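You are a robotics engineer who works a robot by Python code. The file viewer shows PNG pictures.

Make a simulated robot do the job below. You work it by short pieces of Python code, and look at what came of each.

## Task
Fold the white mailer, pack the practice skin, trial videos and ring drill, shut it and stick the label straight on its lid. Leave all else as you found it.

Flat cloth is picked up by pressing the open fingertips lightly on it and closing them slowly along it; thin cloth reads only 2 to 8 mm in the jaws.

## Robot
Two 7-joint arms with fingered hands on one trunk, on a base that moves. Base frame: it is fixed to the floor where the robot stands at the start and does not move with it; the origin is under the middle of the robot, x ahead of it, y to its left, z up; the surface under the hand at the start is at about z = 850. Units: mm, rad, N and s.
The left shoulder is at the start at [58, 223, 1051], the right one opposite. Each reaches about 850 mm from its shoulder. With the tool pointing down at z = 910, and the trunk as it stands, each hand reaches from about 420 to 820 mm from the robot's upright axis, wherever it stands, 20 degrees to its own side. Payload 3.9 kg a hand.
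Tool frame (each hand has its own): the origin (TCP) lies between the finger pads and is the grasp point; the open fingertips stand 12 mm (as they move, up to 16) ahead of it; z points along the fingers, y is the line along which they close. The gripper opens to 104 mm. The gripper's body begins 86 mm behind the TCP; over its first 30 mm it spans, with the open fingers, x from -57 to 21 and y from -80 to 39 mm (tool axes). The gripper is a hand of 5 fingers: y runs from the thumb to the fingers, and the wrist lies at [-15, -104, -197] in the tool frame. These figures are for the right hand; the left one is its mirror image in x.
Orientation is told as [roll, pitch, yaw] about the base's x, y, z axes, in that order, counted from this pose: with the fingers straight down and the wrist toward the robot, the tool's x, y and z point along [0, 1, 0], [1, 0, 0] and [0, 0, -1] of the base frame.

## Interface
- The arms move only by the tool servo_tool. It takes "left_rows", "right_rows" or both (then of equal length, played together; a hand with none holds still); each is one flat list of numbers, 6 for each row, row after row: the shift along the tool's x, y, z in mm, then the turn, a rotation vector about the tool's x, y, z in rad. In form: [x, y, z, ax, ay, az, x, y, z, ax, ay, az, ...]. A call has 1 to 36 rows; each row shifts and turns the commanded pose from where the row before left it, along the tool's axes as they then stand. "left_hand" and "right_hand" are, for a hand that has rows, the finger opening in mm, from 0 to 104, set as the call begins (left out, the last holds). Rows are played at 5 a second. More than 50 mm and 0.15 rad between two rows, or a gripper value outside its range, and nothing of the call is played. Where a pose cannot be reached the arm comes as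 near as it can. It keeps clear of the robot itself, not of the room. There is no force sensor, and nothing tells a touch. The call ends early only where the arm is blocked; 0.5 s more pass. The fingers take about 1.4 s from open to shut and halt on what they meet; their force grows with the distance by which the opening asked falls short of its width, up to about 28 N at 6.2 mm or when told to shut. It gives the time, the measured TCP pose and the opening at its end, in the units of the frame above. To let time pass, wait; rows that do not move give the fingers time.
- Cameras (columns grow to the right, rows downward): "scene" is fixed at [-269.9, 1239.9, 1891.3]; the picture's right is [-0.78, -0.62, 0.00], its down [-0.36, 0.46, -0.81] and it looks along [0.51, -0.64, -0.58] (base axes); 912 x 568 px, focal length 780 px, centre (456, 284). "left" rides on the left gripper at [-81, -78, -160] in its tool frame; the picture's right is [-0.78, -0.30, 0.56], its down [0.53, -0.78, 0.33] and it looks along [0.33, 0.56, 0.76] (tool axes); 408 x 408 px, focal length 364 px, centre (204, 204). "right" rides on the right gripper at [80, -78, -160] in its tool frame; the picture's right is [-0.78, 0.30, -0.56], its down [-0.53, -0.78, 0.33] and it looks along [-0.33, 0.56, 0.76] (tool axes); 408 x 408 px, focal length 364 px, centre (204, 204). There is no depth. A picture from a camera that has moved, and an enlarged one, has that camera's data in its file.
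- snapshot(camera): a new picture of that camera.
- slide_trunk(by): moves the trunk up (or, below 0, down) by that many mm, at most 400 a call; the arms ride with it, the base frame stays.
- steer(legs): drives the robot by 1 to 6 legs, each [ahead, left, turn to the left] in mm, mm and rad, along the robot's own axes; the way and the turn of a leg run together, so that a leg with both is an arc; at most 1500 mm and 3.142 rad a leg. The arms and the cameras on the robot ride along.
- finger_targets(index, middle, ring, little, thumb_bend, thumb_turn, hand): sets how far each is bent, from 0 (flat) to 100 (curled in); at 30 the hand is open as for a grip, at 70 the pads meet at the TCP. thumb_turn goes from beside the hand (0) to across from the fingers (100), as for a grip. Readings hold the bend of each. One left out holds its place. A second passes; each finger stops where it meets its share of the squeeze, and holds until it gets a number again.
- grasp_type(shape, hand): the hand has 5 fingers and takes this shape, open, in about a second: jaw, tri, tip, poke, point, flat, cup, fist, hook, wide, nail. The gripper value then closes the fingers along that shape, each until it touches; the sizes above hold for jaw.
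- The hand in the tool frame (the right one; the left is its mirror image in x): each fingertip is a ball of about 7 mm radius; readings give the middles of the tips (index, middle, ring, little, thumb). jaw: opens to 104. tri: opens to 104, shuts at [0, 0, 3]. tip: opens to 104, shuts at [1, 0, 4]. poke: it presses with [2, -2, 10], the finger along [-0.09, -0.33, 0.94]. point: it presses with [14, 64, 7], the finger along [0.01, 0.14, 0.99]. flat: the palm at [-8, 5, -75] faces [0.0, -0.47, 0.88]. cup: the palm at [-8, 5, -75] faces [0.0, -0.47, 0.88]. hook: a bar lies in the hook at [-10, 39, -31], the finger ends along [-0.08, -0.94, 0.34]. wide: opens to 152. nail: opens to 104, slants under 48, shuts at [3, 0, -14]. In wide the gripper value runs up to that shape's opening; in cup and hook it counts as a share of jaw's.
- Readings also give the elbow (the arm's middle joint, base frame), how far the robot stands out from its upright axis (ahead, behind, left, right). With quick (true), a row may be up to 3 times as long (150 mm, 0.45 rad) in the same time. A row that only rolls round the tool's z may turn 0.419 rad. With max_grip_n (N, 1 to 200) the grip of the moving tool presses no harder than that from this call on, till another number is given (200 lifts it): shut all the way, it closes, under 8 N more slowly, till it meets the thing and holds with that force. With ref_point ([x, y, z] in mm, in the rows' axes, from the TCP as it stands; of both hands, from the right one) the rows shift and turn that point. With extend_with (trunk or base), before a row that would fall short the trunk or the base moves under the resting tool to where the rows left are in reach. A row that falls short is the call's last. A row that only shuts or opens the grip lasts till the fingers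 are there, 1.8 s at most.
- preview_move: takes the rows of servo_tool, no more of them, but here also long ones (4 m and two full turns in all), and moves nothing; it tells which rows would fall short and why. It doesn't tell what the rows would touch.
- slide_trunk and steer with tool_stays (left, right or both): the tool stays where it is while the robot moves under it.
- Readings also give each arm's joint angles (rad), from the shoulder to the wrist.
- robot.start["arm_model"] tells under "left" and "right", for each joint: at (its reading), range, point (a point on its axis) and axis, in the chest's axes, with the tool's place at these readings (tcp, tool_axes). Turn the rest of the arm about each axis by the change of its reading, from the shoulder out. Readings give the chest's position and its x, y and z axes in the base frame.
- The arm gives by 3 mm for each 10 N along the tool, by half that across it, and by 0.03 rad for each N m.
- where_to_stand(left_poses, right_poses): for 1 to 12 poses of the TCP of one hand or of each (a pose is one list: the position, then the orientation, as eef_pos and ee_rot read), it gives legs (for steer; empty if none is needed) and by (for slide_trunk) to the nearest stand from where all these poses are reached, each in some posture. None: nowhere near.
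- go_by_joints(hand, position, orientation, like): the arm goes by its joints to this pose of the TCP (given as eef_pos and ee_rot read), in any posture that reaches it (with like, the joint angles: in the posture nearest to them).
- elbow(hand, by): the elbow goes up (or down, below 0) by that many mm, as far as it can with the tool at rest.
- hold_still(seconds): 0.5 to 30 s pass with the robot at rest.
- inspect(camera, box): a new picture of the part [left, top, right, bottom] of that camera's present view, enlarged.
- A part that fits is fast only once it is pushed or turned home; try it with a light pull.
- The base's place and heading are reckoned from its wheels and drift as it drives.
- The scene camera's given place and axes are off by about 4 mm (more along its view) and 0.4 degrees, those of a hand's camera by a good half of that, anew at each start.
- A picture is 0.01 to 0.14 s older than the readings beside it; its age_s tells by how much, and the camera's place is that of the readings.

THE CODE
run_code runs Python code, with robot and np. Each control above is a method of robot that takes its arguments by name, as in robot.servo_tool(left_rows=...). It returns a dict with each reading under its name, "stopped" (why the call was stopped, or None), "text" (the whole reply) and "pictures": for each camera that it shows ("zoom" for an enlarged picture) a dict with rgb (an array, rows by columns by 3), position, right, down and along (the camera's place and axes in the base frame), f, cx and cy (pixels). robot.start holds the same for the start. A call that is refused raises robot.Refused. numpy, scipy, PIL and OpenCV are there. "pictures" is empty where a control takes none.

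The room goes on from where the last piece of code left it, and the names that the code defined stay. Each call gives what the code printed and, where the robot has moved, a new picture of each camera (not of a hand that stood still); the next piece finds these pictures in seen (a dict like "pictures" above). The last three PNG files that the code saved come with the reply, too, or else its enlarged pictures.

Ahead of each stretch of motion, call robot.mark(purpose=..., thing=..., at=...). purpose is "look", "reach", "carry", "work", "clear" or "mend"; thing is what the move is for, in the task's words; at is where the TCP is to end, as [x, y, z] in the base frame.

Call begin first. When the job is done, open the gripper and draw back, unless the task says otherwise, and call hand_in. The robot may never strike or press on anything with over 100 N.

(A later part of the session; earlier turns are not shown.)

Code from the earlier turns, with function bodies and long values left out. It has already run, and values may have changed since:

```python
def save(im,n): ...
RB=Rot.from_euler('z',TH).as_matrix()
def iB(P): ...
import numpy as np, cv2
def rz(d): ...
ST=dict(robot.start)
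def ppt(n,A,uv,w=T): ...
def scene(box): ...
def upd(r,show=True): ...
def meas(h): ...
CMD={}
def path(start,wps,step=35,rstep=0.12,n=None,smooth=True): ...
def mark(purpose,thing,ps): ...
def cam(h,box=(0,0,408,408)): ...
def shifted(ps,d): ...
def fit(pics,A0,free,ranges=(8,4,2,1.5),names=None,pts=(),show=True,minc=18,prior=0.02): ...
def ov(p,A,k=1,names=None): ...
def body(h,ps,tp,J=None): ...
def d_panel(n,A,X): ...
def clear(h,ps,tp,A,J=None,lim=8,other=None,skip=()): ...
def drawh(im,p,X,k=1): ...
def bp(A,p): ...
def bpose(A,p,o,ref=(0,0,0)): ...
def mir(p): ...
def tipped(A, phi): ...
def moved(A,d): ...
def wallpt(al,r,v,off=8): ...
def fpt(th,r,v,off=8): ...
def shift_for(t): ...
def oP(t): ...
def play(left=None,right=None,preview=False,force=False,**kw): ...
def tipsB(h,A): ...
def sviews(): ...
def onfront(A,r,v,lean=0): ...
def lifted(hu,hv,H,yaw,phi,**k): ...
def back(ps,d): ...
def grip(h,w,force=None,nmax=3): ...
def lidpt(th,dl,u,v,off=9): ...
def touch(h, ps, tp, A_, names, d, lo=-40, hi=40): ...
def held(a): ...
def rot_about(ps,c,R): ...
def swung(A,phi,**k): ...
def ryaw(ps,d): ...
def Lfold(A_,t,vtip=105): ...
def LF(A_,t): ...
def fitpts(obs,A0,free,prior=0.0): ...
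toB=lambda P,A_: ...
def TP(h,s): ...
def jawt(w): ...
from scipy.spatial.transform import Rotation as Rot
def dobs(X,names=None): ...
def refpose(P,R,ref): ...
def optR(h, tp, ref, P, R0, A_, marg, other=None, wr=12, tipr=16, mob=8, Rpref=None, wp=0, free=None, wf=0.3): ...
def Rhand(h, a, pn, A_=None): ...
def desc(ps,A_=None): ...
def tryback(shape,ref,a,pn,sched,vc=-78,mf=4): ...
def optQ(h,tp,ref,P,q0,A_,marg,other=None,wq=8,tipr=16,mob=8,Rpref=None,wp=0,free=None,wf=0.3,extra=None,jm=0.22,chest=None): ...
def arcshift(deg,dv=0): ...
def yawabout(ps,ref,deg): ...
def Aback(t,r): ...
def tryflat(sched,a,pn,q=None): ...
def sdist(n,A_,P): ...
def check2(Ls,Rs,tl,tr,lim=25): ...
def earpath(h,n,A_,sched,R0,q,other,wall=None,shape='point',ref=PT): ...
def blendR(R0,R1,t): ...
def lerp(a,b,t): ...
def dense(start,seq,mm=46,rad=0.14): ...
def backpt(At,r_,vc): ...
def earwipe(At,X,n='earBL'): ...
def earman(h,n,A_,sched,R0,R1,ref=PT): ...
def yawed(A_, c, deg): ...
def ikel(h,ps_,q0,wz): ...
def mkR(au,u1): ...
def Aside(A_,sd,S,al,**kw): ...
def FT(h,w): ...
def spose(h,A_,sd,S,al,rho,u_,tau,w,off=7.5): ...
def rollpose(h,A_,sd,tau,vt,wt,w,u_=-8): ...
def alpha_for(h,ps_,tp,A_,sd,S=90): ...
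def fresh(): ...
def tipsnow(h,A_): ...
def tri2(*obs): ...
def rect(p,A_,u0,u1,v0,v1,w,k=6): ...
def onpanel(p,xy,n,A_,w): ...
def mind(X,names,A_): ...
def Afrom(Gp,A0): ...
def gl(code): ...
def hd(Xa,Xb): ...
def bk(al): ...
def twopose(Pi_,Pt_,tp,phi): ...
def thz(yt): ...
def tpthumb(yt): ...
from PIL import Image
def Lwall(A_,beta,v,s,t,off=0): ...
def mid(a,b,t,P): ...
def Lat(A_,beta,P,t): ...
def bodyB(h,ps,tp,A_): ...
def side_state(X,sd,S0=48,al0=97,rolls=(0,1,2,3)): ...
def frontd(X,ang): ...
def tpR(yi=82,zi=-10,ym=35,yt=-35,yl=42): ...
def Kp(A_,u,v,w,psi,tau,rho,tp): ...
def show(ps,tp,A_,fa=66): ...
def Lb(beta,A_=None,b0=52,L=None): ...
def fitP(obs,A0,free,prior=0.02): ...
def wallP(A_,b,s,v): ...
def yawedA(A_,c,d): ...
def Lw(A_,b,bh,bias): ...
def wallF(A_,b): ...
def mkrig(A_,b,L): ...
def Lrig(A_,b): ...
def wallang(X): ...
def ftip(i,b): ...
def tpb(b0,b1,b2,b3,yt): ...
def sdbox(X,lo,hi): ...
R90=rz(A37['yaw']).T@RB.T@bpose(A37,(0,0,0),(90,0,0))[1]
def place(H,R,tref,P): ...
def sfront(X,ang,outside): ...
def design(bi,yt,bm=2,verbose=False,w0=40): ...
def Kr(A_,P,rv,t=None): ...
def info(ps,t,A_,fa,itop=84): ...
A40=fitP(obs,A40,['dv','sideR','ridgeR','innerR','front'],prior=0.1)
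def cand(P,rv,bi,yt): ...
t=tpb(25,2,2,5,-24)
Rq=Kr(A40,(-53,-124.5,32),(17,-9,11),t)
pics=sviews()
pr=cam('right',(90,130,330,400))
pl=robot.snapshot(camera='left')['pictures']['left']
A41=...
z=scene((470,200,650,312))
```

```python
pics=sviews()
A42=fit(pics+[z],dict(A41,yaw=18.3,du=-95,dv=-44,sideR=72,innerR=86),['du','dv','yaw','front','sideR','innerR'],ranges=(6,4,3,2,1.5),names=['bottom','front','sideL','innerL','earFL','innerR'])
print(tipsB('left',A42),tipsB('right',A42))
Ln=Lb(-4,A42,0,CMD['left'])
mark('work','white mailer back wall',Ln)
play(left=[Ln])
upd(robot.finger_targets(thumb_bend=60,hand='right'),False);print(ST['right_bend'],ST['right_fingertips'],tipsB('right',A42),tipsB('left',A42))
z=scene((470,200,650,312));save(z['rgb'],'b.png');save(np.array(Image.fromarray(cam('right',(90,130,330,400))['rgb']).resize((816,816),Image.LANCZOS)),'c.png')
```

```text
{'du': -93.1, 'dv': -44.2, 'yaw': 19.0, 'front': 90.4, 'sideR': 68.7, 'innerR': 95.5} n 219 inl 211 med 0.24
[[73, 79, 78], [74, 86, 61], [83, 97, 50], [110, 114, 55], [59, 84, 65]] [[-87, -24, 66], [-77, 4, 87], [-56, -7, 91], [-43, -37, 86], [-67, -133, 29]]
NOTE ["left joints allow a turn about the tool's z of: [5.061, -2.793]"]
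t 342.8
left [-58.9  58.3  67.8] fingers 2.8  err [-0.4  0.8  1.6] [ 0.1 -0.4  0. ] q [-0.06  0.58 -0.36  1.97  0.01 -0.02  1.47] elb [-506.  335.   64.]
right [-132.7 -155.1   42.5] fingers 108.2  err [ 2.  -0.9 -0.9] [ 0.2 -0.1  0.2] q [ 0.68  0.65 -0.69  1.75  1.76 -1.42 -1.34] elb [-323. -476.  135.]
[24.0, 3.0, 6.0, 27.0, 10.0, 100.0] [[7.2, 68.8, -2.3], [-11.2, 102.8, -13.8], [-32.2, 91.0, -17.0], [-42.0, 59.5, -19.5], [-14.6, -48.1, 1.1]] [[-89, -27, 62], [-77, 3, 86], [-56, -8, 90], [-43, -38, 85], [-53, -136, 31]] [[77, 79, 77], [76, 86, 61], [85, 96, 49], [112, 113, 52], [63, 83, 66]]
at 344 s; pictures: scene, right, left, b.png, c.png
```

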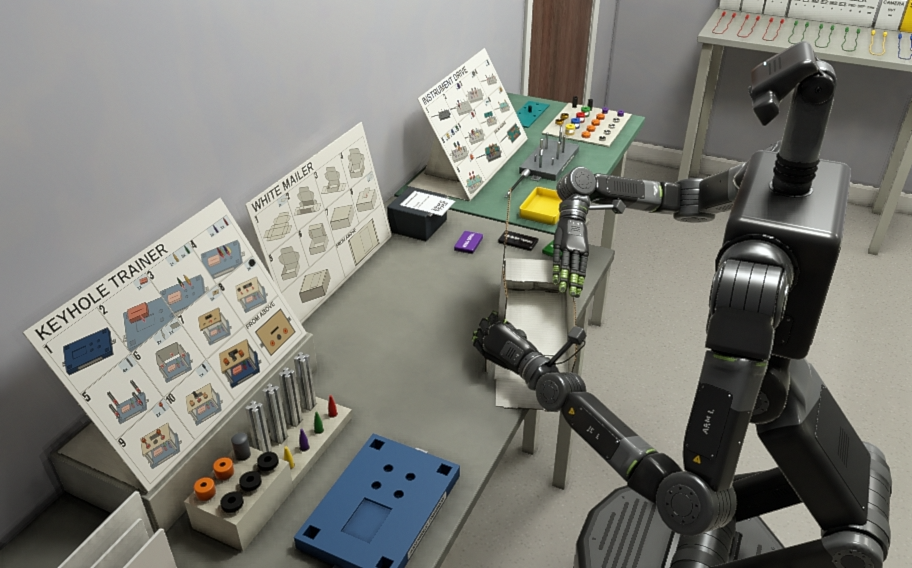

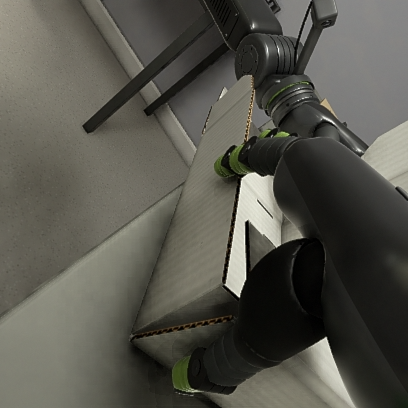

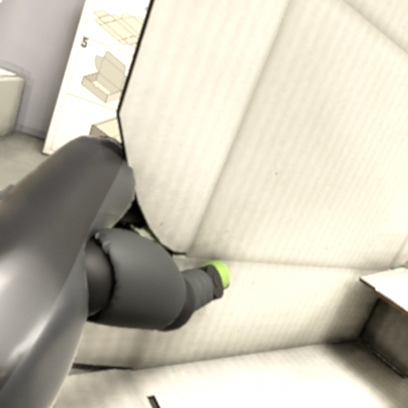

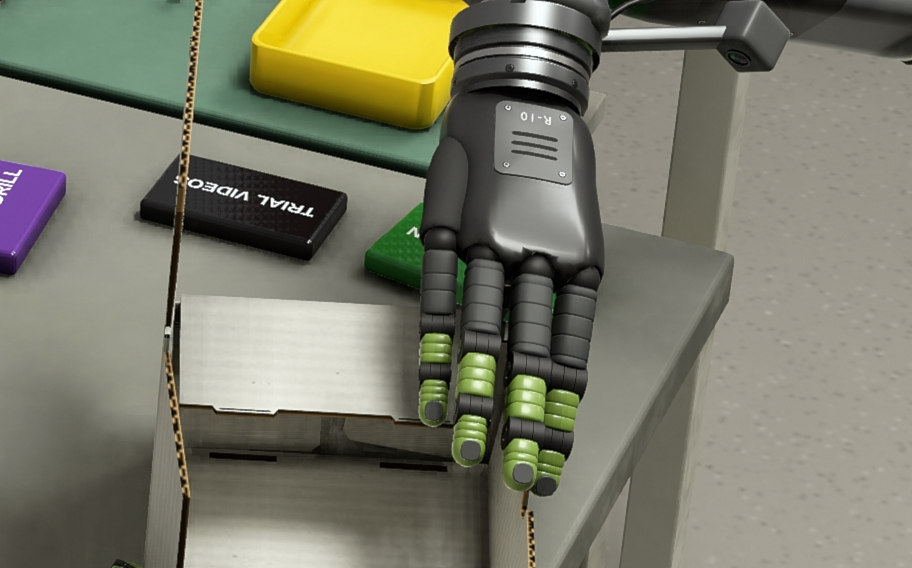

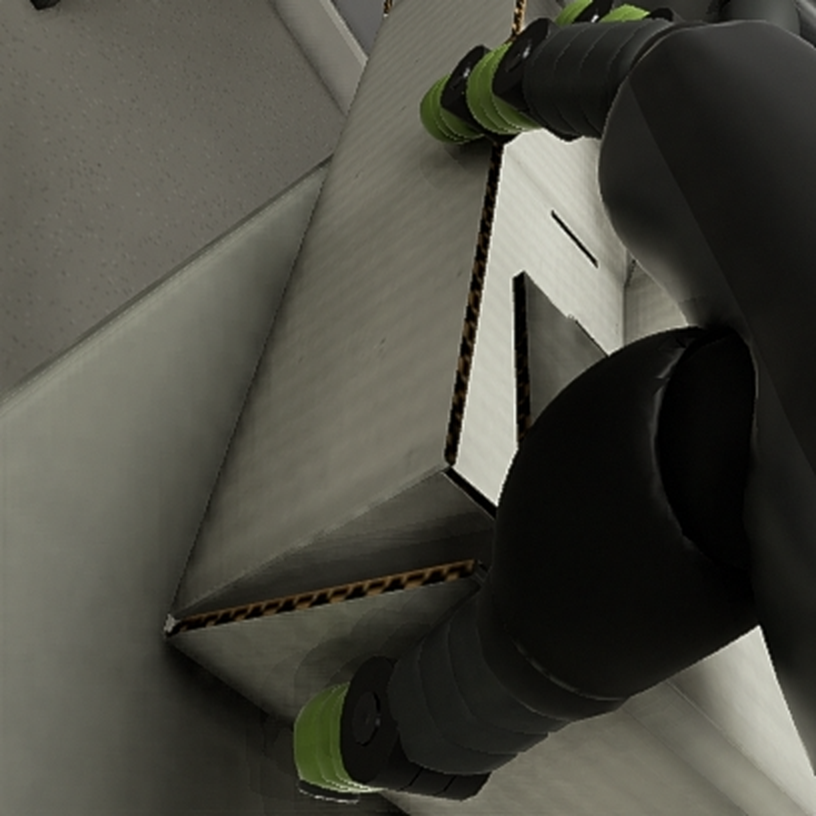

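```python
pics=sviews()
A43=fit(pics+[z],dict(A42,yaw=20.4,du=-90,dv=-44,front=82,sideR=72,innerR=92),['du','dv','yaw','front','sideR','innerR'],ranges=(6,4,3,2,1.5),names=['bottom','front','sideL','innerL','earFL','innerR'])
print(tipsB('left',A43),tipsB('right',A43))
A40=A43
Mr=meas('right');Rn=rz(A43['yaw']).T@RB.T@Mr[1];print(np.degrees(Rot.from_matrix(Rn@R90.T).as_rotvec()).round(1),toB(iB(Mr[0]),A43).round())
cand((-62,-124.5,42),(10,-9,8),26,-16)
cand((-62,-124.5,42),(12,-9,9),30,-16)
cand((-62,-124.5,44),(9,-12,7),26,-16)
cand((-62,-124.5,40),(12,-8,8),26,-16)
save(ov(z,A43,1),'b.png')
```

```text
{'du': -91.8, 'dv': -45.3, 'yaw': 19.9, 'front': 82.3, 'sideR': 89.5, 'innerR': 67.2} n 180 inl 171 med 0.16
[[78, 79, 77], [76, 86, 61], [86, 96, 49], [113, 113, 52], [63, 84, 66]] [[-91, -24, 62], [-78, 6, 86], [-57, -5, 90], [-44, -36, 85], [-56, -134, 31]]
[ 16.7 -10.1   4.7] [-76. -89.  42.]
(-62, -124.5, 42) (10, -9, 8) 26 -16 idx [-81. -48.  57.] wall 89.0
   finger 1 lands (10, -67, 93) rmax 93 ends 72 [ -53. -104.   48.] front clear -4
   finger 2 lands (18, -46, 82) rmax 82 ends 72 [ -39. -102.   55.] front clear 16
   finger 3 lands (42, -31, 51) rmax 51 ends 80 [-26. -97.  69.] front clear 32
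(-62, -124.5, 42) (12, -9, 9) 30 -16 idx [-80. -53.  57.] wall 89.5
   finger 1 lands (12, -68, 90) rmax 90 ends 72 [ -54. -104.   49.] front clear -6
   finger 2 lands (20, -48, 79) rmax 79 ends 72 [ -39. -102.   56.] front clear 15
   finger 3 lands (46, -31, 47) rmax 47 ends 80 [-27. -97.  70.] front clear 31
(-62, -124.5, 44) (9, -12, 7) 26 -16 idx [-80. -47.  57.] wall 90.0
   finger 1 lands (10, -66, 94) rmax 94 ends 72 [ -53. -104.   51.] front clear -3
   finger 2 lands (20, -46, 79) rmax 79 ends 72 [ -39. -102.   58.] front clear 16
   finger 3 lands (46, -31, 47) rmax 47 ends 80 [-27. -97.  72.] front clear 32
(-62, -124.5, 40) (12, -8, 8) 26 -16 idx [-81. -48.  58.] wall 89.0
   finger 1 lands (10, -67, 92) rmax 92 ends 72 [ -53. -104.   47.] front clear -4
   finger 2 lands (18, -46, 81) rmax 81 ends 72 [ -38. -102.   54.] front clear 16
   finger 3 lands (42, -31, 50) rmax 50 ends 80 [-26. -97.  67.] front clear 32
at 344 s; pictures: b.png
```

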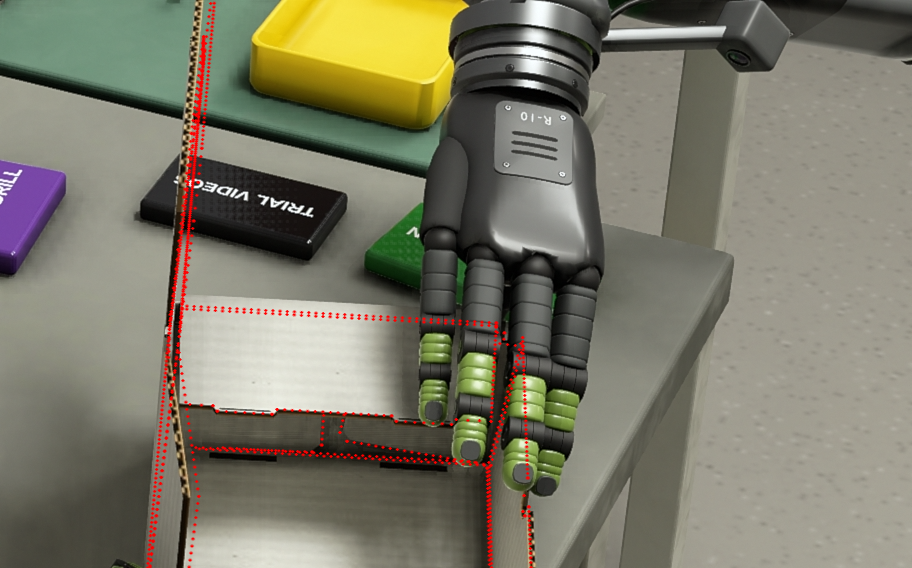

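```python
fresh();print(ST['t'],ST['right_bend'],ST['right_fingertips'],ST['left_bend'])
A43=dict(A43,sideR=73,ridgeR=26,innerR=90,back=89,lid=4)
tF=tpb(24,2,6,27,-16);tF[4]=[2,-16,4]
Fin=Kr(A43,(-62,-124.5,42),(10,-9,7),tF)
Out=Kr(A43,(-62,-166,42),(12,-9,9),tF)
tn=np.array(ST['right_fingertips'])
Aop=dict(A43,sideR=50,ridgeR=24,innerR=78)
for nme,ps,t in(('out now',Out,tn),('out set',Out,tF),('fin',Fin,tF)):
    X=bodyB('right',ps,t,A43);Xw=body('right',ps,t);g=X[:,4]
    print(nme,'TCP',toB(iB(ps[0]),A43).round(),'idx',X[19,:3].round(),'wall',wallang(X),'thumb',X[np.where(g==4)[0][-1],:3].round(),{n:[int(d_panel(n,Aop,Xw[g==k]).min()) for k in range(6)] for n in('sideR','innerR')},int(dobs(Xw).min()))
print(play(right=dense(CMD['right'],[Out,Fin]),preview=True))
save(scene((470,200,650,312))['rgb'],'b.png')
```

```text
343.8 [24.0, 3.0, 6.0, 27.0, 10.0, 100.0] [[7.2, 68.8, -2.3], [-11.2, 102.8, -13.8], [-32.2, 91.0, -17.0], [-42.0, 59.5, -19.5], [-14.6, -48.1, 1.1]] [63.0, 70.0, 69.0, 51.0, 72.0, 100.0]
out now TCP [ -63. -151.   49.] idx [-82. -86.  64.] wall 87.5 thumb [ -41. -195.   41.] {'sideR': [55, 61, 63, 57, 27, 57], 'innerR': [11, 1, 1, -6, 29, 39]} 32
out set TCP [ -63. -151.   49.] idx [-82. -88.  62.] wall 87.5 thumb [ -62. -166.   42.] {'sideR': [52, 61, 63, 61, 3, 57], 'innerR': [10, 2, 1, -7, 8, 39]} 32
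fin TCP [ -63. -109.   49.] idx [-79. -45.  59.] wall 90.5 thumb [ -62. -124.   42.] {'sideR': [78, 83, 84, 84, 3, 67], 'innerR': [18, 18, 18, 16, -8, 20]} 32
PREVIEW: every row is in reach

True
at 344 s; pictures: scene, b.png
```

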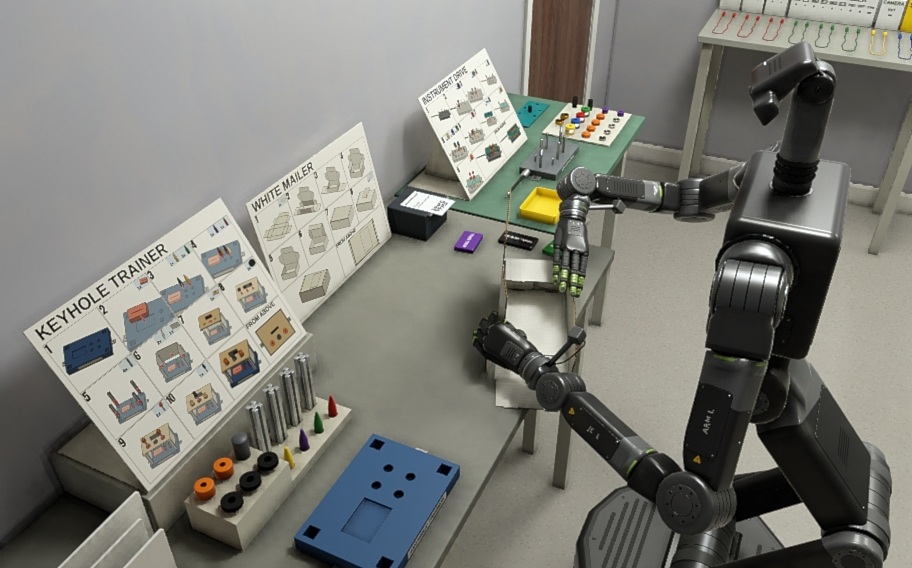

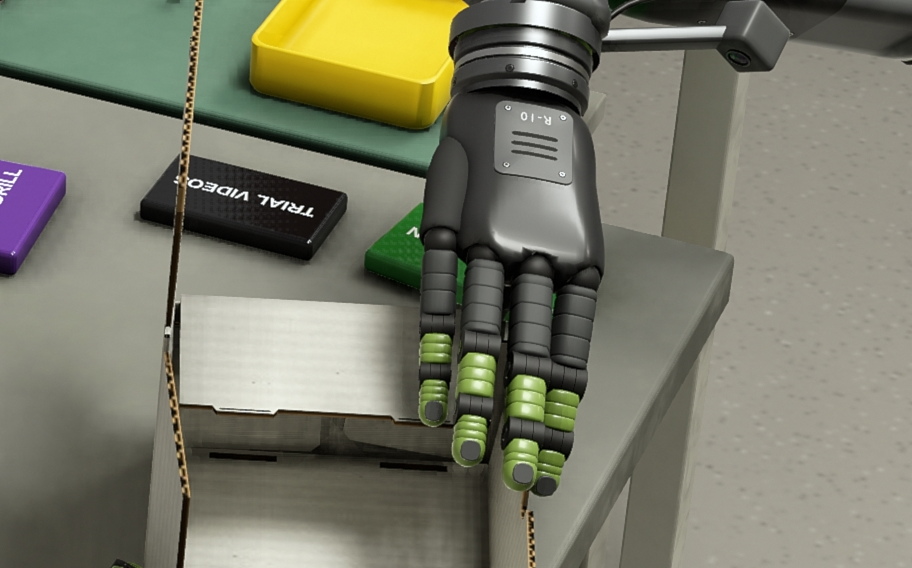

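```python
mark('mend','white mailer right side',Out)
upd(robot.finger_targets(little=4,ring=3,hand='right'),False)
play(right=path(CMD['right'],[Out],n=4))
upd(robot.finger_targets(thumb_bend=66,thumb_turn=100,hand='right'),False);print(ST['right_bend'],ST['right_fingertips'],tipsB('right',A43))
z=scene((470,200,650,312));save(z['rgb'],'b.png')
```

```text
NOTE ["right joints allow a turn about the tool's z of: [2.793, -1.92]"]
t 346.5
left [-58.7  58.5  67.7] fingers 3.1  err [-0.3  1.   1.5] [ 0.1 -0.3  0.1] q [-0.06  0.58 -0.36  1.97  0.01 -0.02  1.47] elb [-506.  335.   64.]
right [ -99.4 -208.4   46.7] fingers 103.7  err [ 0.4  0.5 -2.6] [0.4 0.2 0.1] q [ 0.78  0.67 -0.69  1.58  1.78 -1.58 -1.48] elb [-307. -480.  156.]
[13.0, 3.0, 3.0, 1.0, 33.0, 100.0] [[-6.1, 79.1, -9.8], [-11.2, 102.8, -13.8], [-32.6, 94.3, -21.2], [-52.2, 74.9, -33.7], [-1.9, -27.6, 6.2]] [[-72, -76, 73], [-72, -53, 83], [-51, -60, 92], [-30, -78, 103], [-55, -175, 36]]
at 348 s; pictures: scene, right, b.png
```

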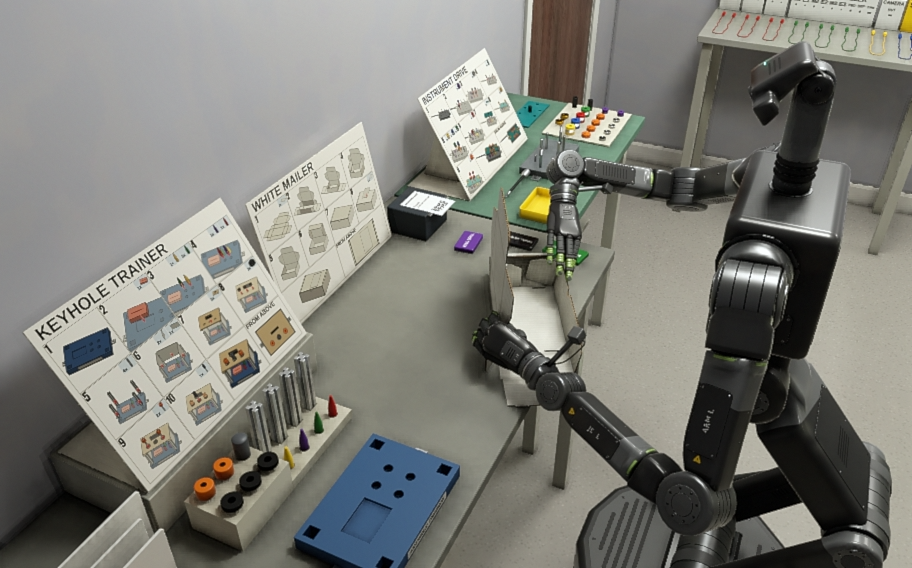

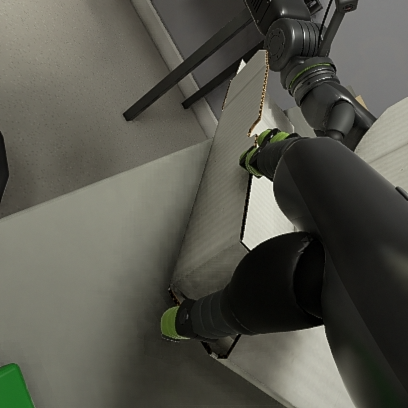

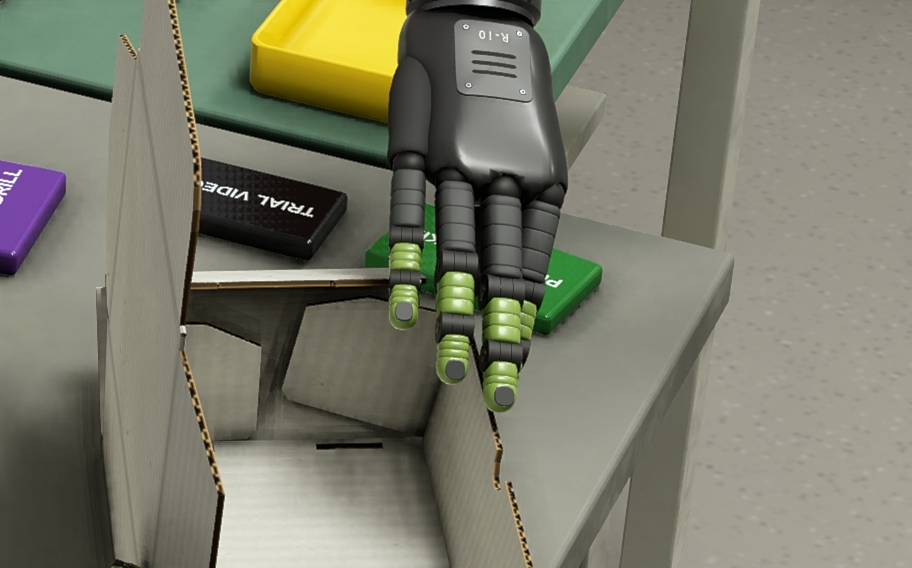

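```python
mark('mend','white mailer right side',shifted(CMD['right'],(-12,-20,28)))
upd(robot.finger_targets(index=6,thumb_bend=25,hand='right'),False);print(ST['right_bend'],ST['right_fingertips'])
play(right=path(CMD['right'],[shifted(CMD['right'],(-6,-22,26))],n=2))
pics=sviews();z=scene((420,170,680,400));pr=robot.snapshot(camera='right')['pictures']['right']
for y0,du0 in((25,-82),(22,-88)):
    A44=fit(pics,dict(A43,yaw=y0,du=du0,dv=-43,front=67,sideR=52,ridgeR=24,innerR=80,earFR=70,earBR=85),['du','dv','yaw','front'],ranges=(14,8,5,3,2,1.5),names=['bottom','front','sideL','innerL','earFL'])
save(ov(z,A44,1),'a.png');print(tipsB('left',A44),tipsB('right',A44),ST['left_fingertips'],ST['right_fingertips'])
```

```text
[6.0, 1.0, 3.0, 1.0, 27.0, 100.0] [[8.9, 89.7, -15.7], [-11.3, 105.3, -17.6], [-32.6, 94.3, -21.2], [-52.2, 74.9, -33.7], [-0.3, -64.2, 0.7]]
NOTE ["right joints allow a turn about the tool's z of: [2.793, -1.92]"]
t 350.2
left [-60.6  55.9  67.9] fingers 3.3  err [-2.2 -1.5  1.7] [ 0.1 -0.3  0.1] q [-0.06  0.58 -0.36  1.96  0.01 -0.02  1.47] elb [-508.  332.   61.]
right [-103.8 -230.7   74.1] fingers 141.3  err [ 2.   0.2 -1.2] [0.4 0.1 0.3] q [ 0.8   0.74 -0.66  1.62  1.85 -1.61 -1.46] elb [-311. -497.  172.]
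{'du': -91.6, 'dv': -48.6, 'yaw': 21.9, 'front': 68.8} n 138 inl 132 med 0.24
{'du': -91.6, 'dv': -48.6, 'yaw': 21.9, 'front': 68.8} n 138 inl 132 med 0.24
[[78, 77, 77], [80, 85, 62], [88, 95, 49], [113, 111, 52], [63, 85, 66]] [[-105, -81, 108], [-85, -66, 113], [-64, -74, 119], [-44, -94, 131], [-70, -226, 61]] [[-6.1, 13.3, 6.2], [10.7, 7.9, 3.6], [28.1, 8.3, -0.3], [42.1, 31.6, -13.2], [-0.4, -5.0, 0.6]] [[10.5, 90.9, -17.8], [-11.6, 104.0, -17.1], [-32.6, 94.3, -21.2], [-52.2, 74.9, -33.7], [-0.3, -64.2, 0.7]]
at 351 s; pictures: scene, right, a.png
```

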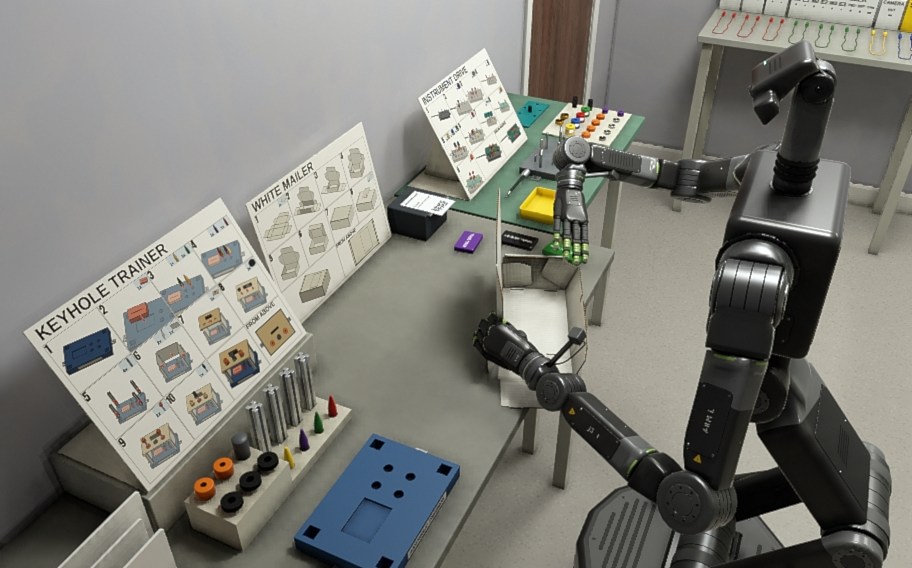

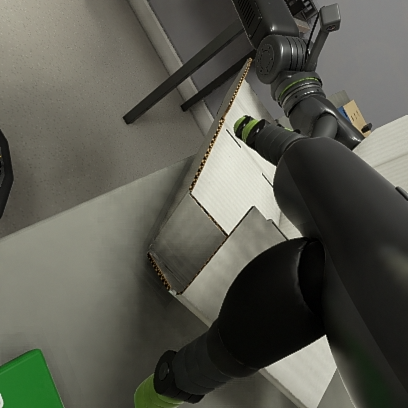

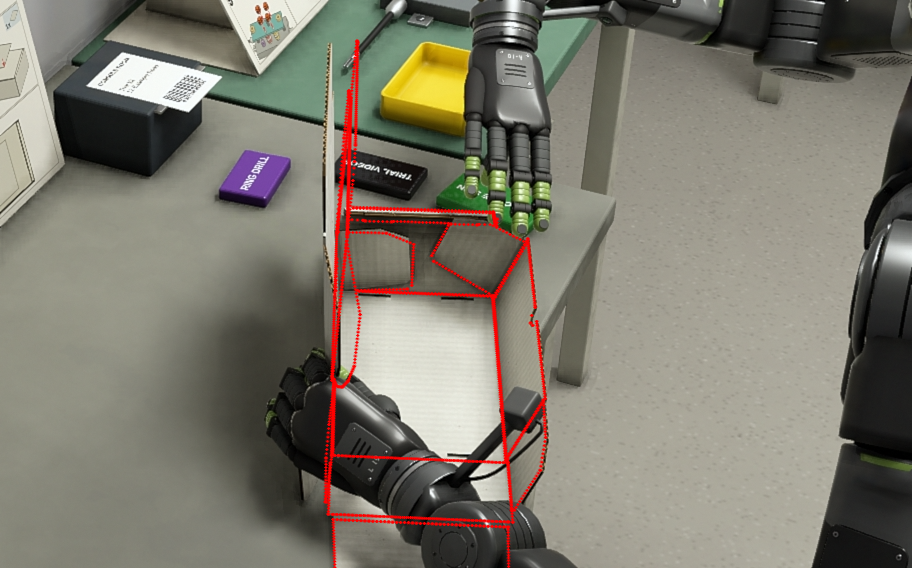

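```python
upd(robot.finger_targets(index=24,middle=2,ring=3,little=20,thumb_bend=64,hand='right'),False)
upd(robot.hold_still(seconds=0.5),False);print(ST['right_bend'],ST['right_fingertips'],tipsB('right',A44))
tp=np.array(ST['right_fingertips'])
A44=dict(A44,back=88,lid=2)
kA=[((-57,-178,54),(18,-11,15)),((-56,-170,46),(24,-13,21)),((-56,-158,47),(27,-15,26)),((-56,-146,50),(27,-16,30)),((-56,-135,52),(25,-16,32)),((-56,-127,51),(21,-16,33)),((-56,-125,47),(17,-16,33))]
for P,rv in kA:
    ps=Kr(A44,P,rv);X=bodyB('right',ps,tp,A44);S,AL,who=side_state(X,'R',50,100);Xw=body('right',ps,tp)
    print('S',S,AL,who,'inner',[int(d_panel('innerR',Aside(A44,'R',S,100),Xw[X[:,4]==k]).min()) for k in range(6)],end=' ');info(ps,tp,A44,68)
print()
for P,rv,fa in [((-56,-125,42),(13,-16,33),68),((-56,-124.5,40),(12,-15,27),68),((-56,-124.5,40),(11,-12,19),80),((-56,-124.5,40),(10,-9,11),90)]: info(Kr(A44,P,rv),tp,A44,fa,80)
save(np.zeros((8,8,3),np.uint8),'n.png')
```

```text
[24.0, 1.0, 3.0, 21.0, 33.0, 100.0] [[7.6, 68.0, -2.0], [-10.0, 104.2, -16.7], [-32.6, 94.3, -21.2], [-47.6, 63.6, -24.0], [-2.9, -32.3, 5.6]] [[-96, -100, 88], [-86, -66, 113], [-63, -74, 119], [-45, -103, 118], [-70, -194, 63]]
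S 50.0 100.0 None inner [24, 27, 25, 13, 10, 59] thumb [ -57. -178.   54.] idx [-96. -91.  87.] al 88 out 11 | mid [-92. -58. 114.] front [39, 52, 64] inner [21, 31, 30, 27, 63] thumbbase 69
S 50.0 100.0 None inner [33, 31, 26, 15, 9, 55] thumb [ -56. -170.   46.] idx [-106.  -91.   85.] al 90 out 11 | mid [-106.  -62.  116.] front [40, 49, 57] inner [30, 40, 34, 28, 60] thumbbase 62
S 55.5 100.0 None inner [41, 41, 35, 23, 9, 56] thumb [ -56. -158.   47.] idx [-114.  -86.   88.] al 96 out 17 | mid [-118.  -58.  120.] front [47, 52, 56] inner [38, 46, 43, 32, 58] thumbbase 51
S 67.5 100.0 None inner [45, 52, 46, 31, 13, 57] thumb [ -56. -146.   50.] idx [-120.  -78.   89.] al 98 out 22 | mid [-127.  -50.  121.] front [51, 53, 55] inner [44, 50, 48, 35, 55] thumbbase 39
S 79.0 100.0 None inner [49, 57, 55, 41, 16, 56] thumb [ -56. -135.   52.] idx [-122.  -67.   87.] al 98 out 23 | mid [-130.  -38.  118.] front [51, 51, 52] inner [46, 51, 49, 35, 52] thumbbase 27
S 87.5 100.0 None inner [50, 56, 56, 44, 19, 54] thumb [ -56. -127.   51.] idx [-123.  -57.   80.] al 92 out 20 | mid [-132.  -27.  109.] front [44, 43, 45] inner [47, 49, 44, 28, 48] thumbbase 19
S 90.0 100.0 None inner [48, 52, 51, 38, 22, 50] thumb [ -56. -125.   47.] idx [-123.  -53.   70.] al 83 out 17 | mid [-132.  -20.   97.] front [36, 32, 36] inner [47, 44, 37, 19, 44] thumbbase 16

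thumb [ -56. -125.   42.] idx [-122.  -51.   59.] al 72 out 17 | mid [-132.  -17.   83.] front [26, 19, 26] inner [46, 41, 32, 13, 42] thumbbase 15
thumb [ -56. -124.   40.] idx [-114.  -44.   58.] al 68 out 9 | mid [-119.   -8.   82.] front [16, 15, 31] inner [38, 34, 24, 9, 39] thumbbase 14
thumb [ -56. -124.   40.] idx [-101.  -36.   60.] al 63 out 11 | mid [-100.   -1.   84.] front [11, 13, 30] inner [25, 23, 18, 9, 37] thumbbase 14
thumb [ -56. -124.   40.] idx [-88. -31.  61.] al 60 out 8 | mid [-80.   5.  84.] front [6, 15, 31] inner [13, 16, 18, 7, 37] thumbbase 13
at 353 s; pictures: scene, right, n.png
```

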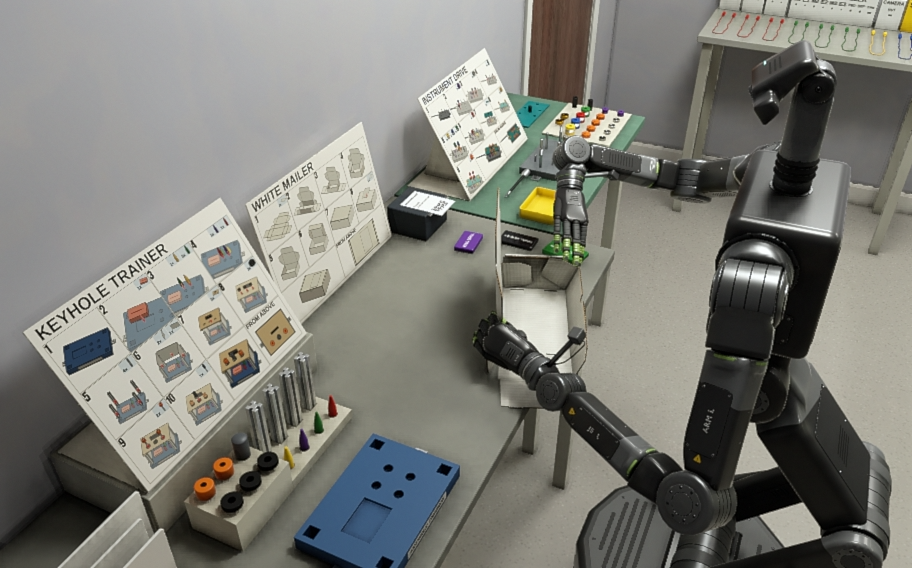

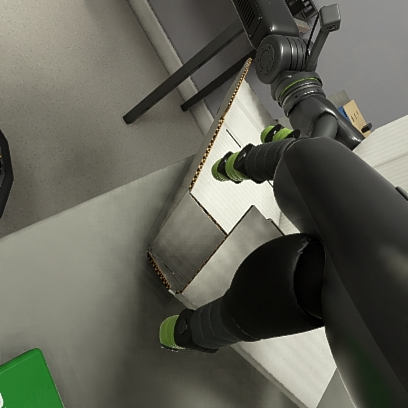

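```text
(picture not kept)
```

```python
r=robot.finger_targets(thumb_bend=64,hand='right');upd(r,False);print(r['text'][:1500]);print(ST['right_bend'],ST['right_fingertips'])
save(np.array(Image.fromarray(cam('right',(110,170,330,390))['rgb']).resize((816,816),Image.LANCZOS)),'c.png')
```

```text
t: 353.8
left_eef_pos: [421.3, 217.9, 916.8]
left_ee_rot: [-1.231, -0.49, 0.578]
left_width: 3.0
left_shape: fingers
left_bend: [61.0, 68.0, 69.0, 52.0, 74.0, 100.0]
left_fingertips: [[-6.4, 15.6, 6.4], [10.8, 7.9, 5.0], [28.1, 8.3, -0.3], [43.0, 32.3, -12.1], [-1.4, -0.2, -0.8]]
left_joint angles: [-0.063, 0.579, -0.36, 1.965, 0.012, -0.019, 1.473]
left_elbow: [-73.2, 390.4, 914.5]
right_eef_pos: [440.2, -73.9, 924.2]
right_ee_rot: [-0.176, -0.202, 2.316]
right_width: 84.6
right_shape: fingers
right_bend: [24.0, 1.0, 3.0, 21.0, 33.0, 100.0]
right_fingertips: [[7.6, 68.0, -2.0], [-10.0, 104.2, -16.7], [-32.6, 94.3, -21.2], [-47.6, 63.6, -24.0], [-2.2, -31.0, 6.1]]
right_joint angles: [0.805, 0.738, -0.665, 1.618, 1.847, -1.613, -1.461]
right_elbow: [295.6, -377.7, 1021.7]
trunk travel left (down, up): [-305.0, 87.0]
robot x, y, heading: [-1.3, -0.4, 0.214]
stands out: [525.0, 365.0, 473.0, 515.0]
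chest position: [-21.1, -5.0, 1191.1]
chest axes: [[0.9758, 0.2169, -0.0287], [-0.217, 0.9762, 0.0002], [0.0281, 0.006, 0.9996]]
[24.0, 1.0, 3.0, 21.0, 33.0, 100.0] [[7.6, 68.0, -2.0], [-10.0, 104.2, -16.7], [-32.6, 94.3, -21.2], [-47.6, 63.6, -24.0], [-2.2, -31.0, 6.1]]
at 354 s; pictures: scene, c.png
```

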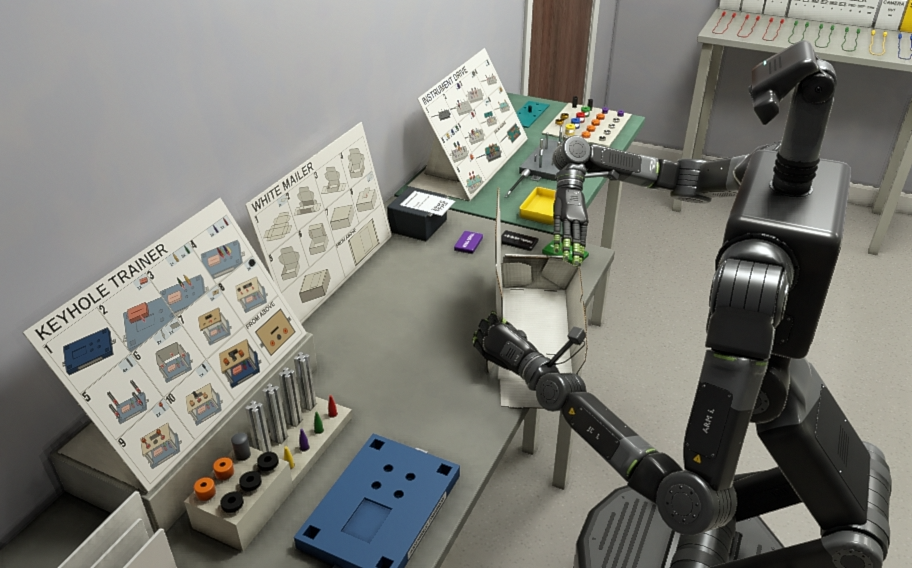

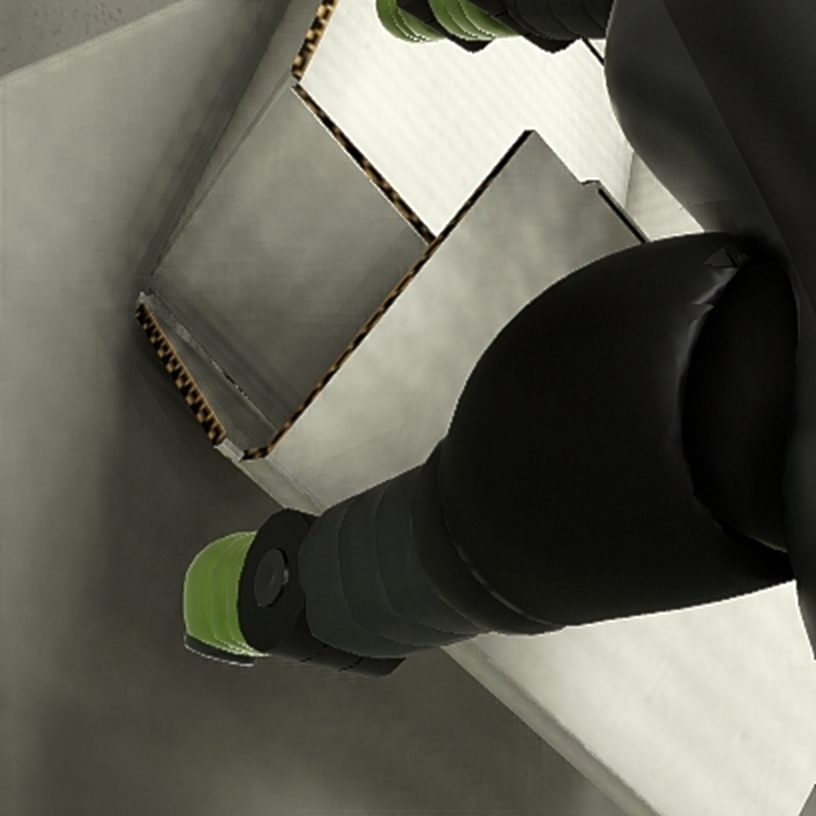

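```python
tF=tpb(24,2,3,20,-18);tF[4]=[0,-18,4]
Fr=Kr(A44,(-58,-210,76),(22,-12,18),tF)
mark('mend','white mailer right side',Fr)
play(right=path(CMD['right'],[Fr],n=3),right_hand=22)
grip('right',22)
upd(robot.finger_targets(index=24,middle=2,ring=3,little=20,hand='right'),False);print(ST['right_bend'],ST['right_fingertips'])
fresh();print(ST['right_bend'],ST['right_fingertips'],tipsB('right',A44))
save(scene((470,170,680,330))['rgb'],'a.png')
```

```text
NOTE ["right joints allow a turn about the tool's z of: [4.363, -1.396]"]
t 355.1
left [-59.1  57.4  67.3] fingers 3.3  err [-0.6 -0.   1.1] [ 0.2 -0.2 -0.2] q [-0.06  0.58 -0.36  1.96  0.01 -0.02  1.47] elb [-505.  335.   63.]
right [ -75.9 -251.4   86.5] jaw 47.0  err [2.7 3.  0.9] [ 0.3 -0.   0.1] q [ 0.9   0.65 -0.65  1.29  1.97 -1.84 -1.78] elb [-282. -475.  180.]
grip right 22.0 t 356.0 [[4.3, 5.2, 2.8], [-11.2, 26.7, 2.4], [-27.6, 49.1, 0.9], [-42.9, 20.4, -11.8], [0.2, -0.1, -3.0]]
[29.0, 18.0, 9.0, 22.0, 61.0, 100.0] [[6.6, 60.4, 0.1], [-11.1, 79.8, -2.0], [-31.7, 88.4, -16.4], [-45.8, 63.7, -23.2], [-0.2, -19.9, 3.3]]
[29.0, 18.0, 9.0, 22.0, 61.0, 100.0] [[6.6, 60.4, 0.1], [-11.1, 79.8, -2.0], [-31.7, 88.4, -16.4], [-45.8, 63.7, -23.2], [-0.2, -19.9, 3.3]] [[-88, -143, 105], [-78, -122, 118], [-64, -115, 139], [-43, -136, 141], [-53, -210, 77]]
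at 357 s; pictures: scene, right, a.png
```

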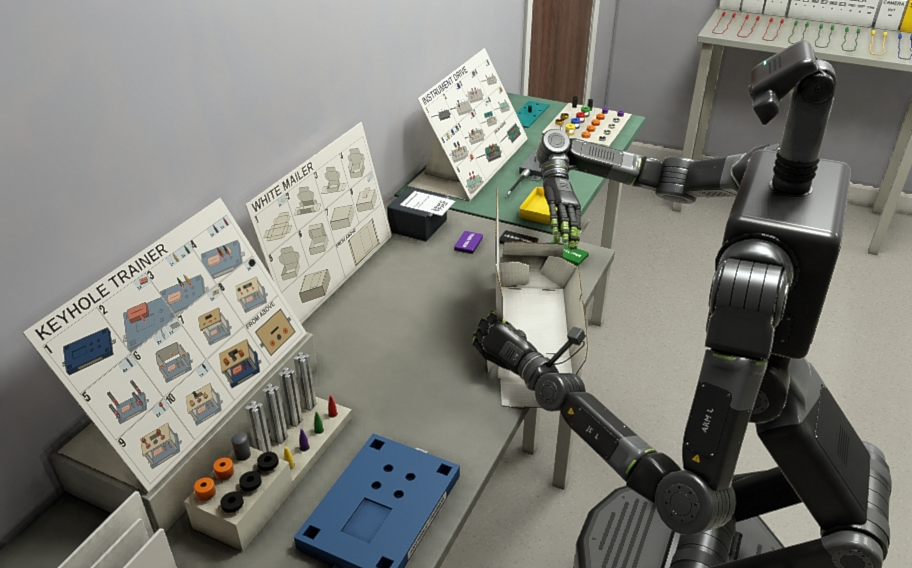

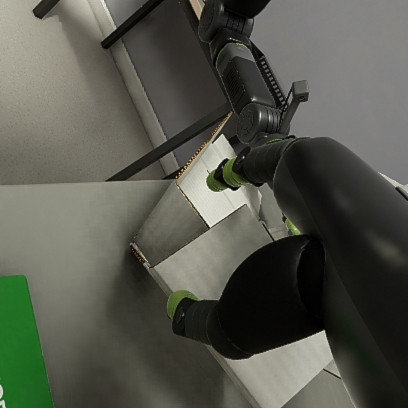

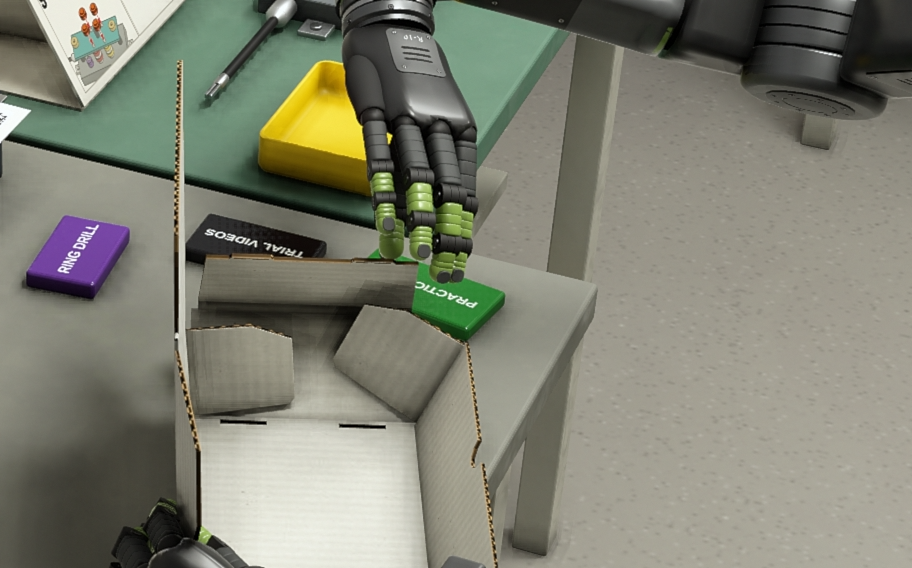

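```python
pics=sviews();pr=robot.snapshot(camera='right')['pictures']['right'];z=scene((470,170,680,330))
A45=fit(pics,dict(A44),['du','dv','yaw','front'],ranges=(6,4,3,2,1.5),names=['bottom','front','sideL','innerL','earFL'])
obs=[(pr,'bottom',(-71.5,-116),(131,244)),(pr,'sideR',(-72.5,-187),(147,267)),(pr,'innerR',(-65.5,-262.5),(246,204)),(pr,'front',(-143,-113),(176,180)),
(z,'innerR',(65.5,-262.5),(206,257)),(z,'innerR',(68.5,-193),(199,301))]
A45=fitP(obs,dict(A45,sideR=32,ridgeR=22,innerR=78),['sideR','ridgeR','innerR'],prior=0.1)
save(ov(pr,A45,2),'c.png')
tp=tpb(24,2,3,20,-20);tp[4]=[-0.2,-19.9,3.3];tp[1]=[-11,103,-15]
print([toB(ppt(n,A45,uv),A45).round() for n,uv in(('sideR',(0,-187)),('innerR',(0,-193)),('innerR',(0,-262.5)))])
kA=[((-56,-204,52),(26,-12,18)),((-56,-196,30),(30,-13,20)),((-56,-183,25),(32,-13,22)),((-56,-172,34),(31,-14,25)),((-56,-160,43),(29,-15,28)),((-56,-147,49),(27,-16,30)),((-56,-135,52),(25,-16,32)),((-56,-127,51),(21,-16,33)),((-56,-125,47),(17,-16,33))]
for P,rv in kA:
    ps=Kr(A45,P,rv);X=bodyB('right',ps,tp,A45);S,AL,who=side_state(X,'R',A45['sideR'],A45['ridgeR']+A45['innerR']);Xw=body('right',ps,tp)
    Ak=dict(A45,sideR=S);print('S',round(S),'inner',[int(d_panel('innerR',Ak,Xw[X[:,4]==k]).min()) for k in range(6)],'obs',int(dobs(Xw).min()),end=' ');info(ps,tp,A45,68)
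print(play(right=dense(CMD['right'],[Kr(A45,P,rv) for P,rv in kA]),preview=True))
```

```text
{'du': -88.5, 'dv': -50.2, 'yaw': 22.6, 'front': 67.7} n 158 inl 153 med 0.26
[1.3, 4.4, 1.4, -0.8, 2.0, 4.2, 2.6, 3.3, -0.7, 1.4, -1.2, 0.8]
{'sideR': 39.5, 'ridgeR': 23.6, 'innerR': 60.4}
[array([  -0., -170.,   48.]), array([   0., -173.,   52.]), array([  -0., -134.,  110.])]
S 40 inner [20, 15, 12, 0, 21, 63] obs 35 thumb [ -56. -204.   52.] idx [ -93. -134.   88.] al 88 out 21 | mid [ -90. -105.  120.] front [44, 58, 70] inner [23, 34, 36, 34, 94] thumbbase 98
S 40 inner [22, 11, -3, -5, 22, 49] obs 16 thumb [ -56. -196.   30.] idx [ -96. -130.   70.] al 72 out 9 | mid [ -95. -103.  104.] front [27, 42, 56] inner [24, 24, 20, 17, 82] thumbbase 91
S 40 inner [22, 9, -5, -6, 19, 38] obs 15 thumb [ -56. -183.   25.] idx [ -99. -120.   67.] al 70 out -1 | mid [-99. -94. 101.] front [25, 38, 50] inner [23, 23, 19, 10, 71] thumbbase 78
S 40 inner [24, 12, 1, -4, 8, 33] obs 24 thumb [ -56. -172.   34.] idx [-103. -110.   73.] al 78 out -1 | mid [-105.  -84.  107.] front [31, 42, 51] inner [27, 30, 27, 18, 64] thumbbase 67
S 52 inner [30, 20, 9, 1, 10, 40] obs 33 thumb [ -56. -160.   43.] idx [-107.  -99.   78.] al 84 out 5 | mid [-111.  -72.  111.] front [37, 45, 52] inner [31, 35, 34, 24, 58] thumbbase 54
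S 66 inner [35, 29, 19, 6, 13, 46] obs 39 thumb [ -56. -147.   49.] idx [-109.  -86.   81.] al 87 out 9 | mid [-116.  -58.  113.] front [39, 47, 53] inner [33, 39, 39, 28, 52] thumbbase 41
S 79 inner [38, 37, 29, 14, 16, 49] obs 42 thumb [ -56. -135.   52.] idx [-111.  -74.   80.] al 88 out 10 | mid [-119.  -45.  111.] front [40, 46, 51] inner [35, 41, 40, 28, 47] thumbbase 28
S 88 inner [38, 39, 32, 17, 19, 46] obs 41 thumb [ -56. -127.   51.] idx [-112.  -65.   74.] al 82 out 7 | mid [-121.  -34.  103.] front [33, 37, 45] inner [36, 39, 35, 22, 42] thumbbase 20
S 90 inner [38, 35, 28, 11, 23, 42] obs 37 thumb [ -56. -125.   47.] idx [-112.  -61.   65.] al 74 out 6 | mid [-120.  -28.   92.] front [24, 26, 37] inner [36, 34, 28, 13, 37] thumbbase 17
PREVIEW: every row is in reach

True
at 357 s; pictures: scene, c.png
```

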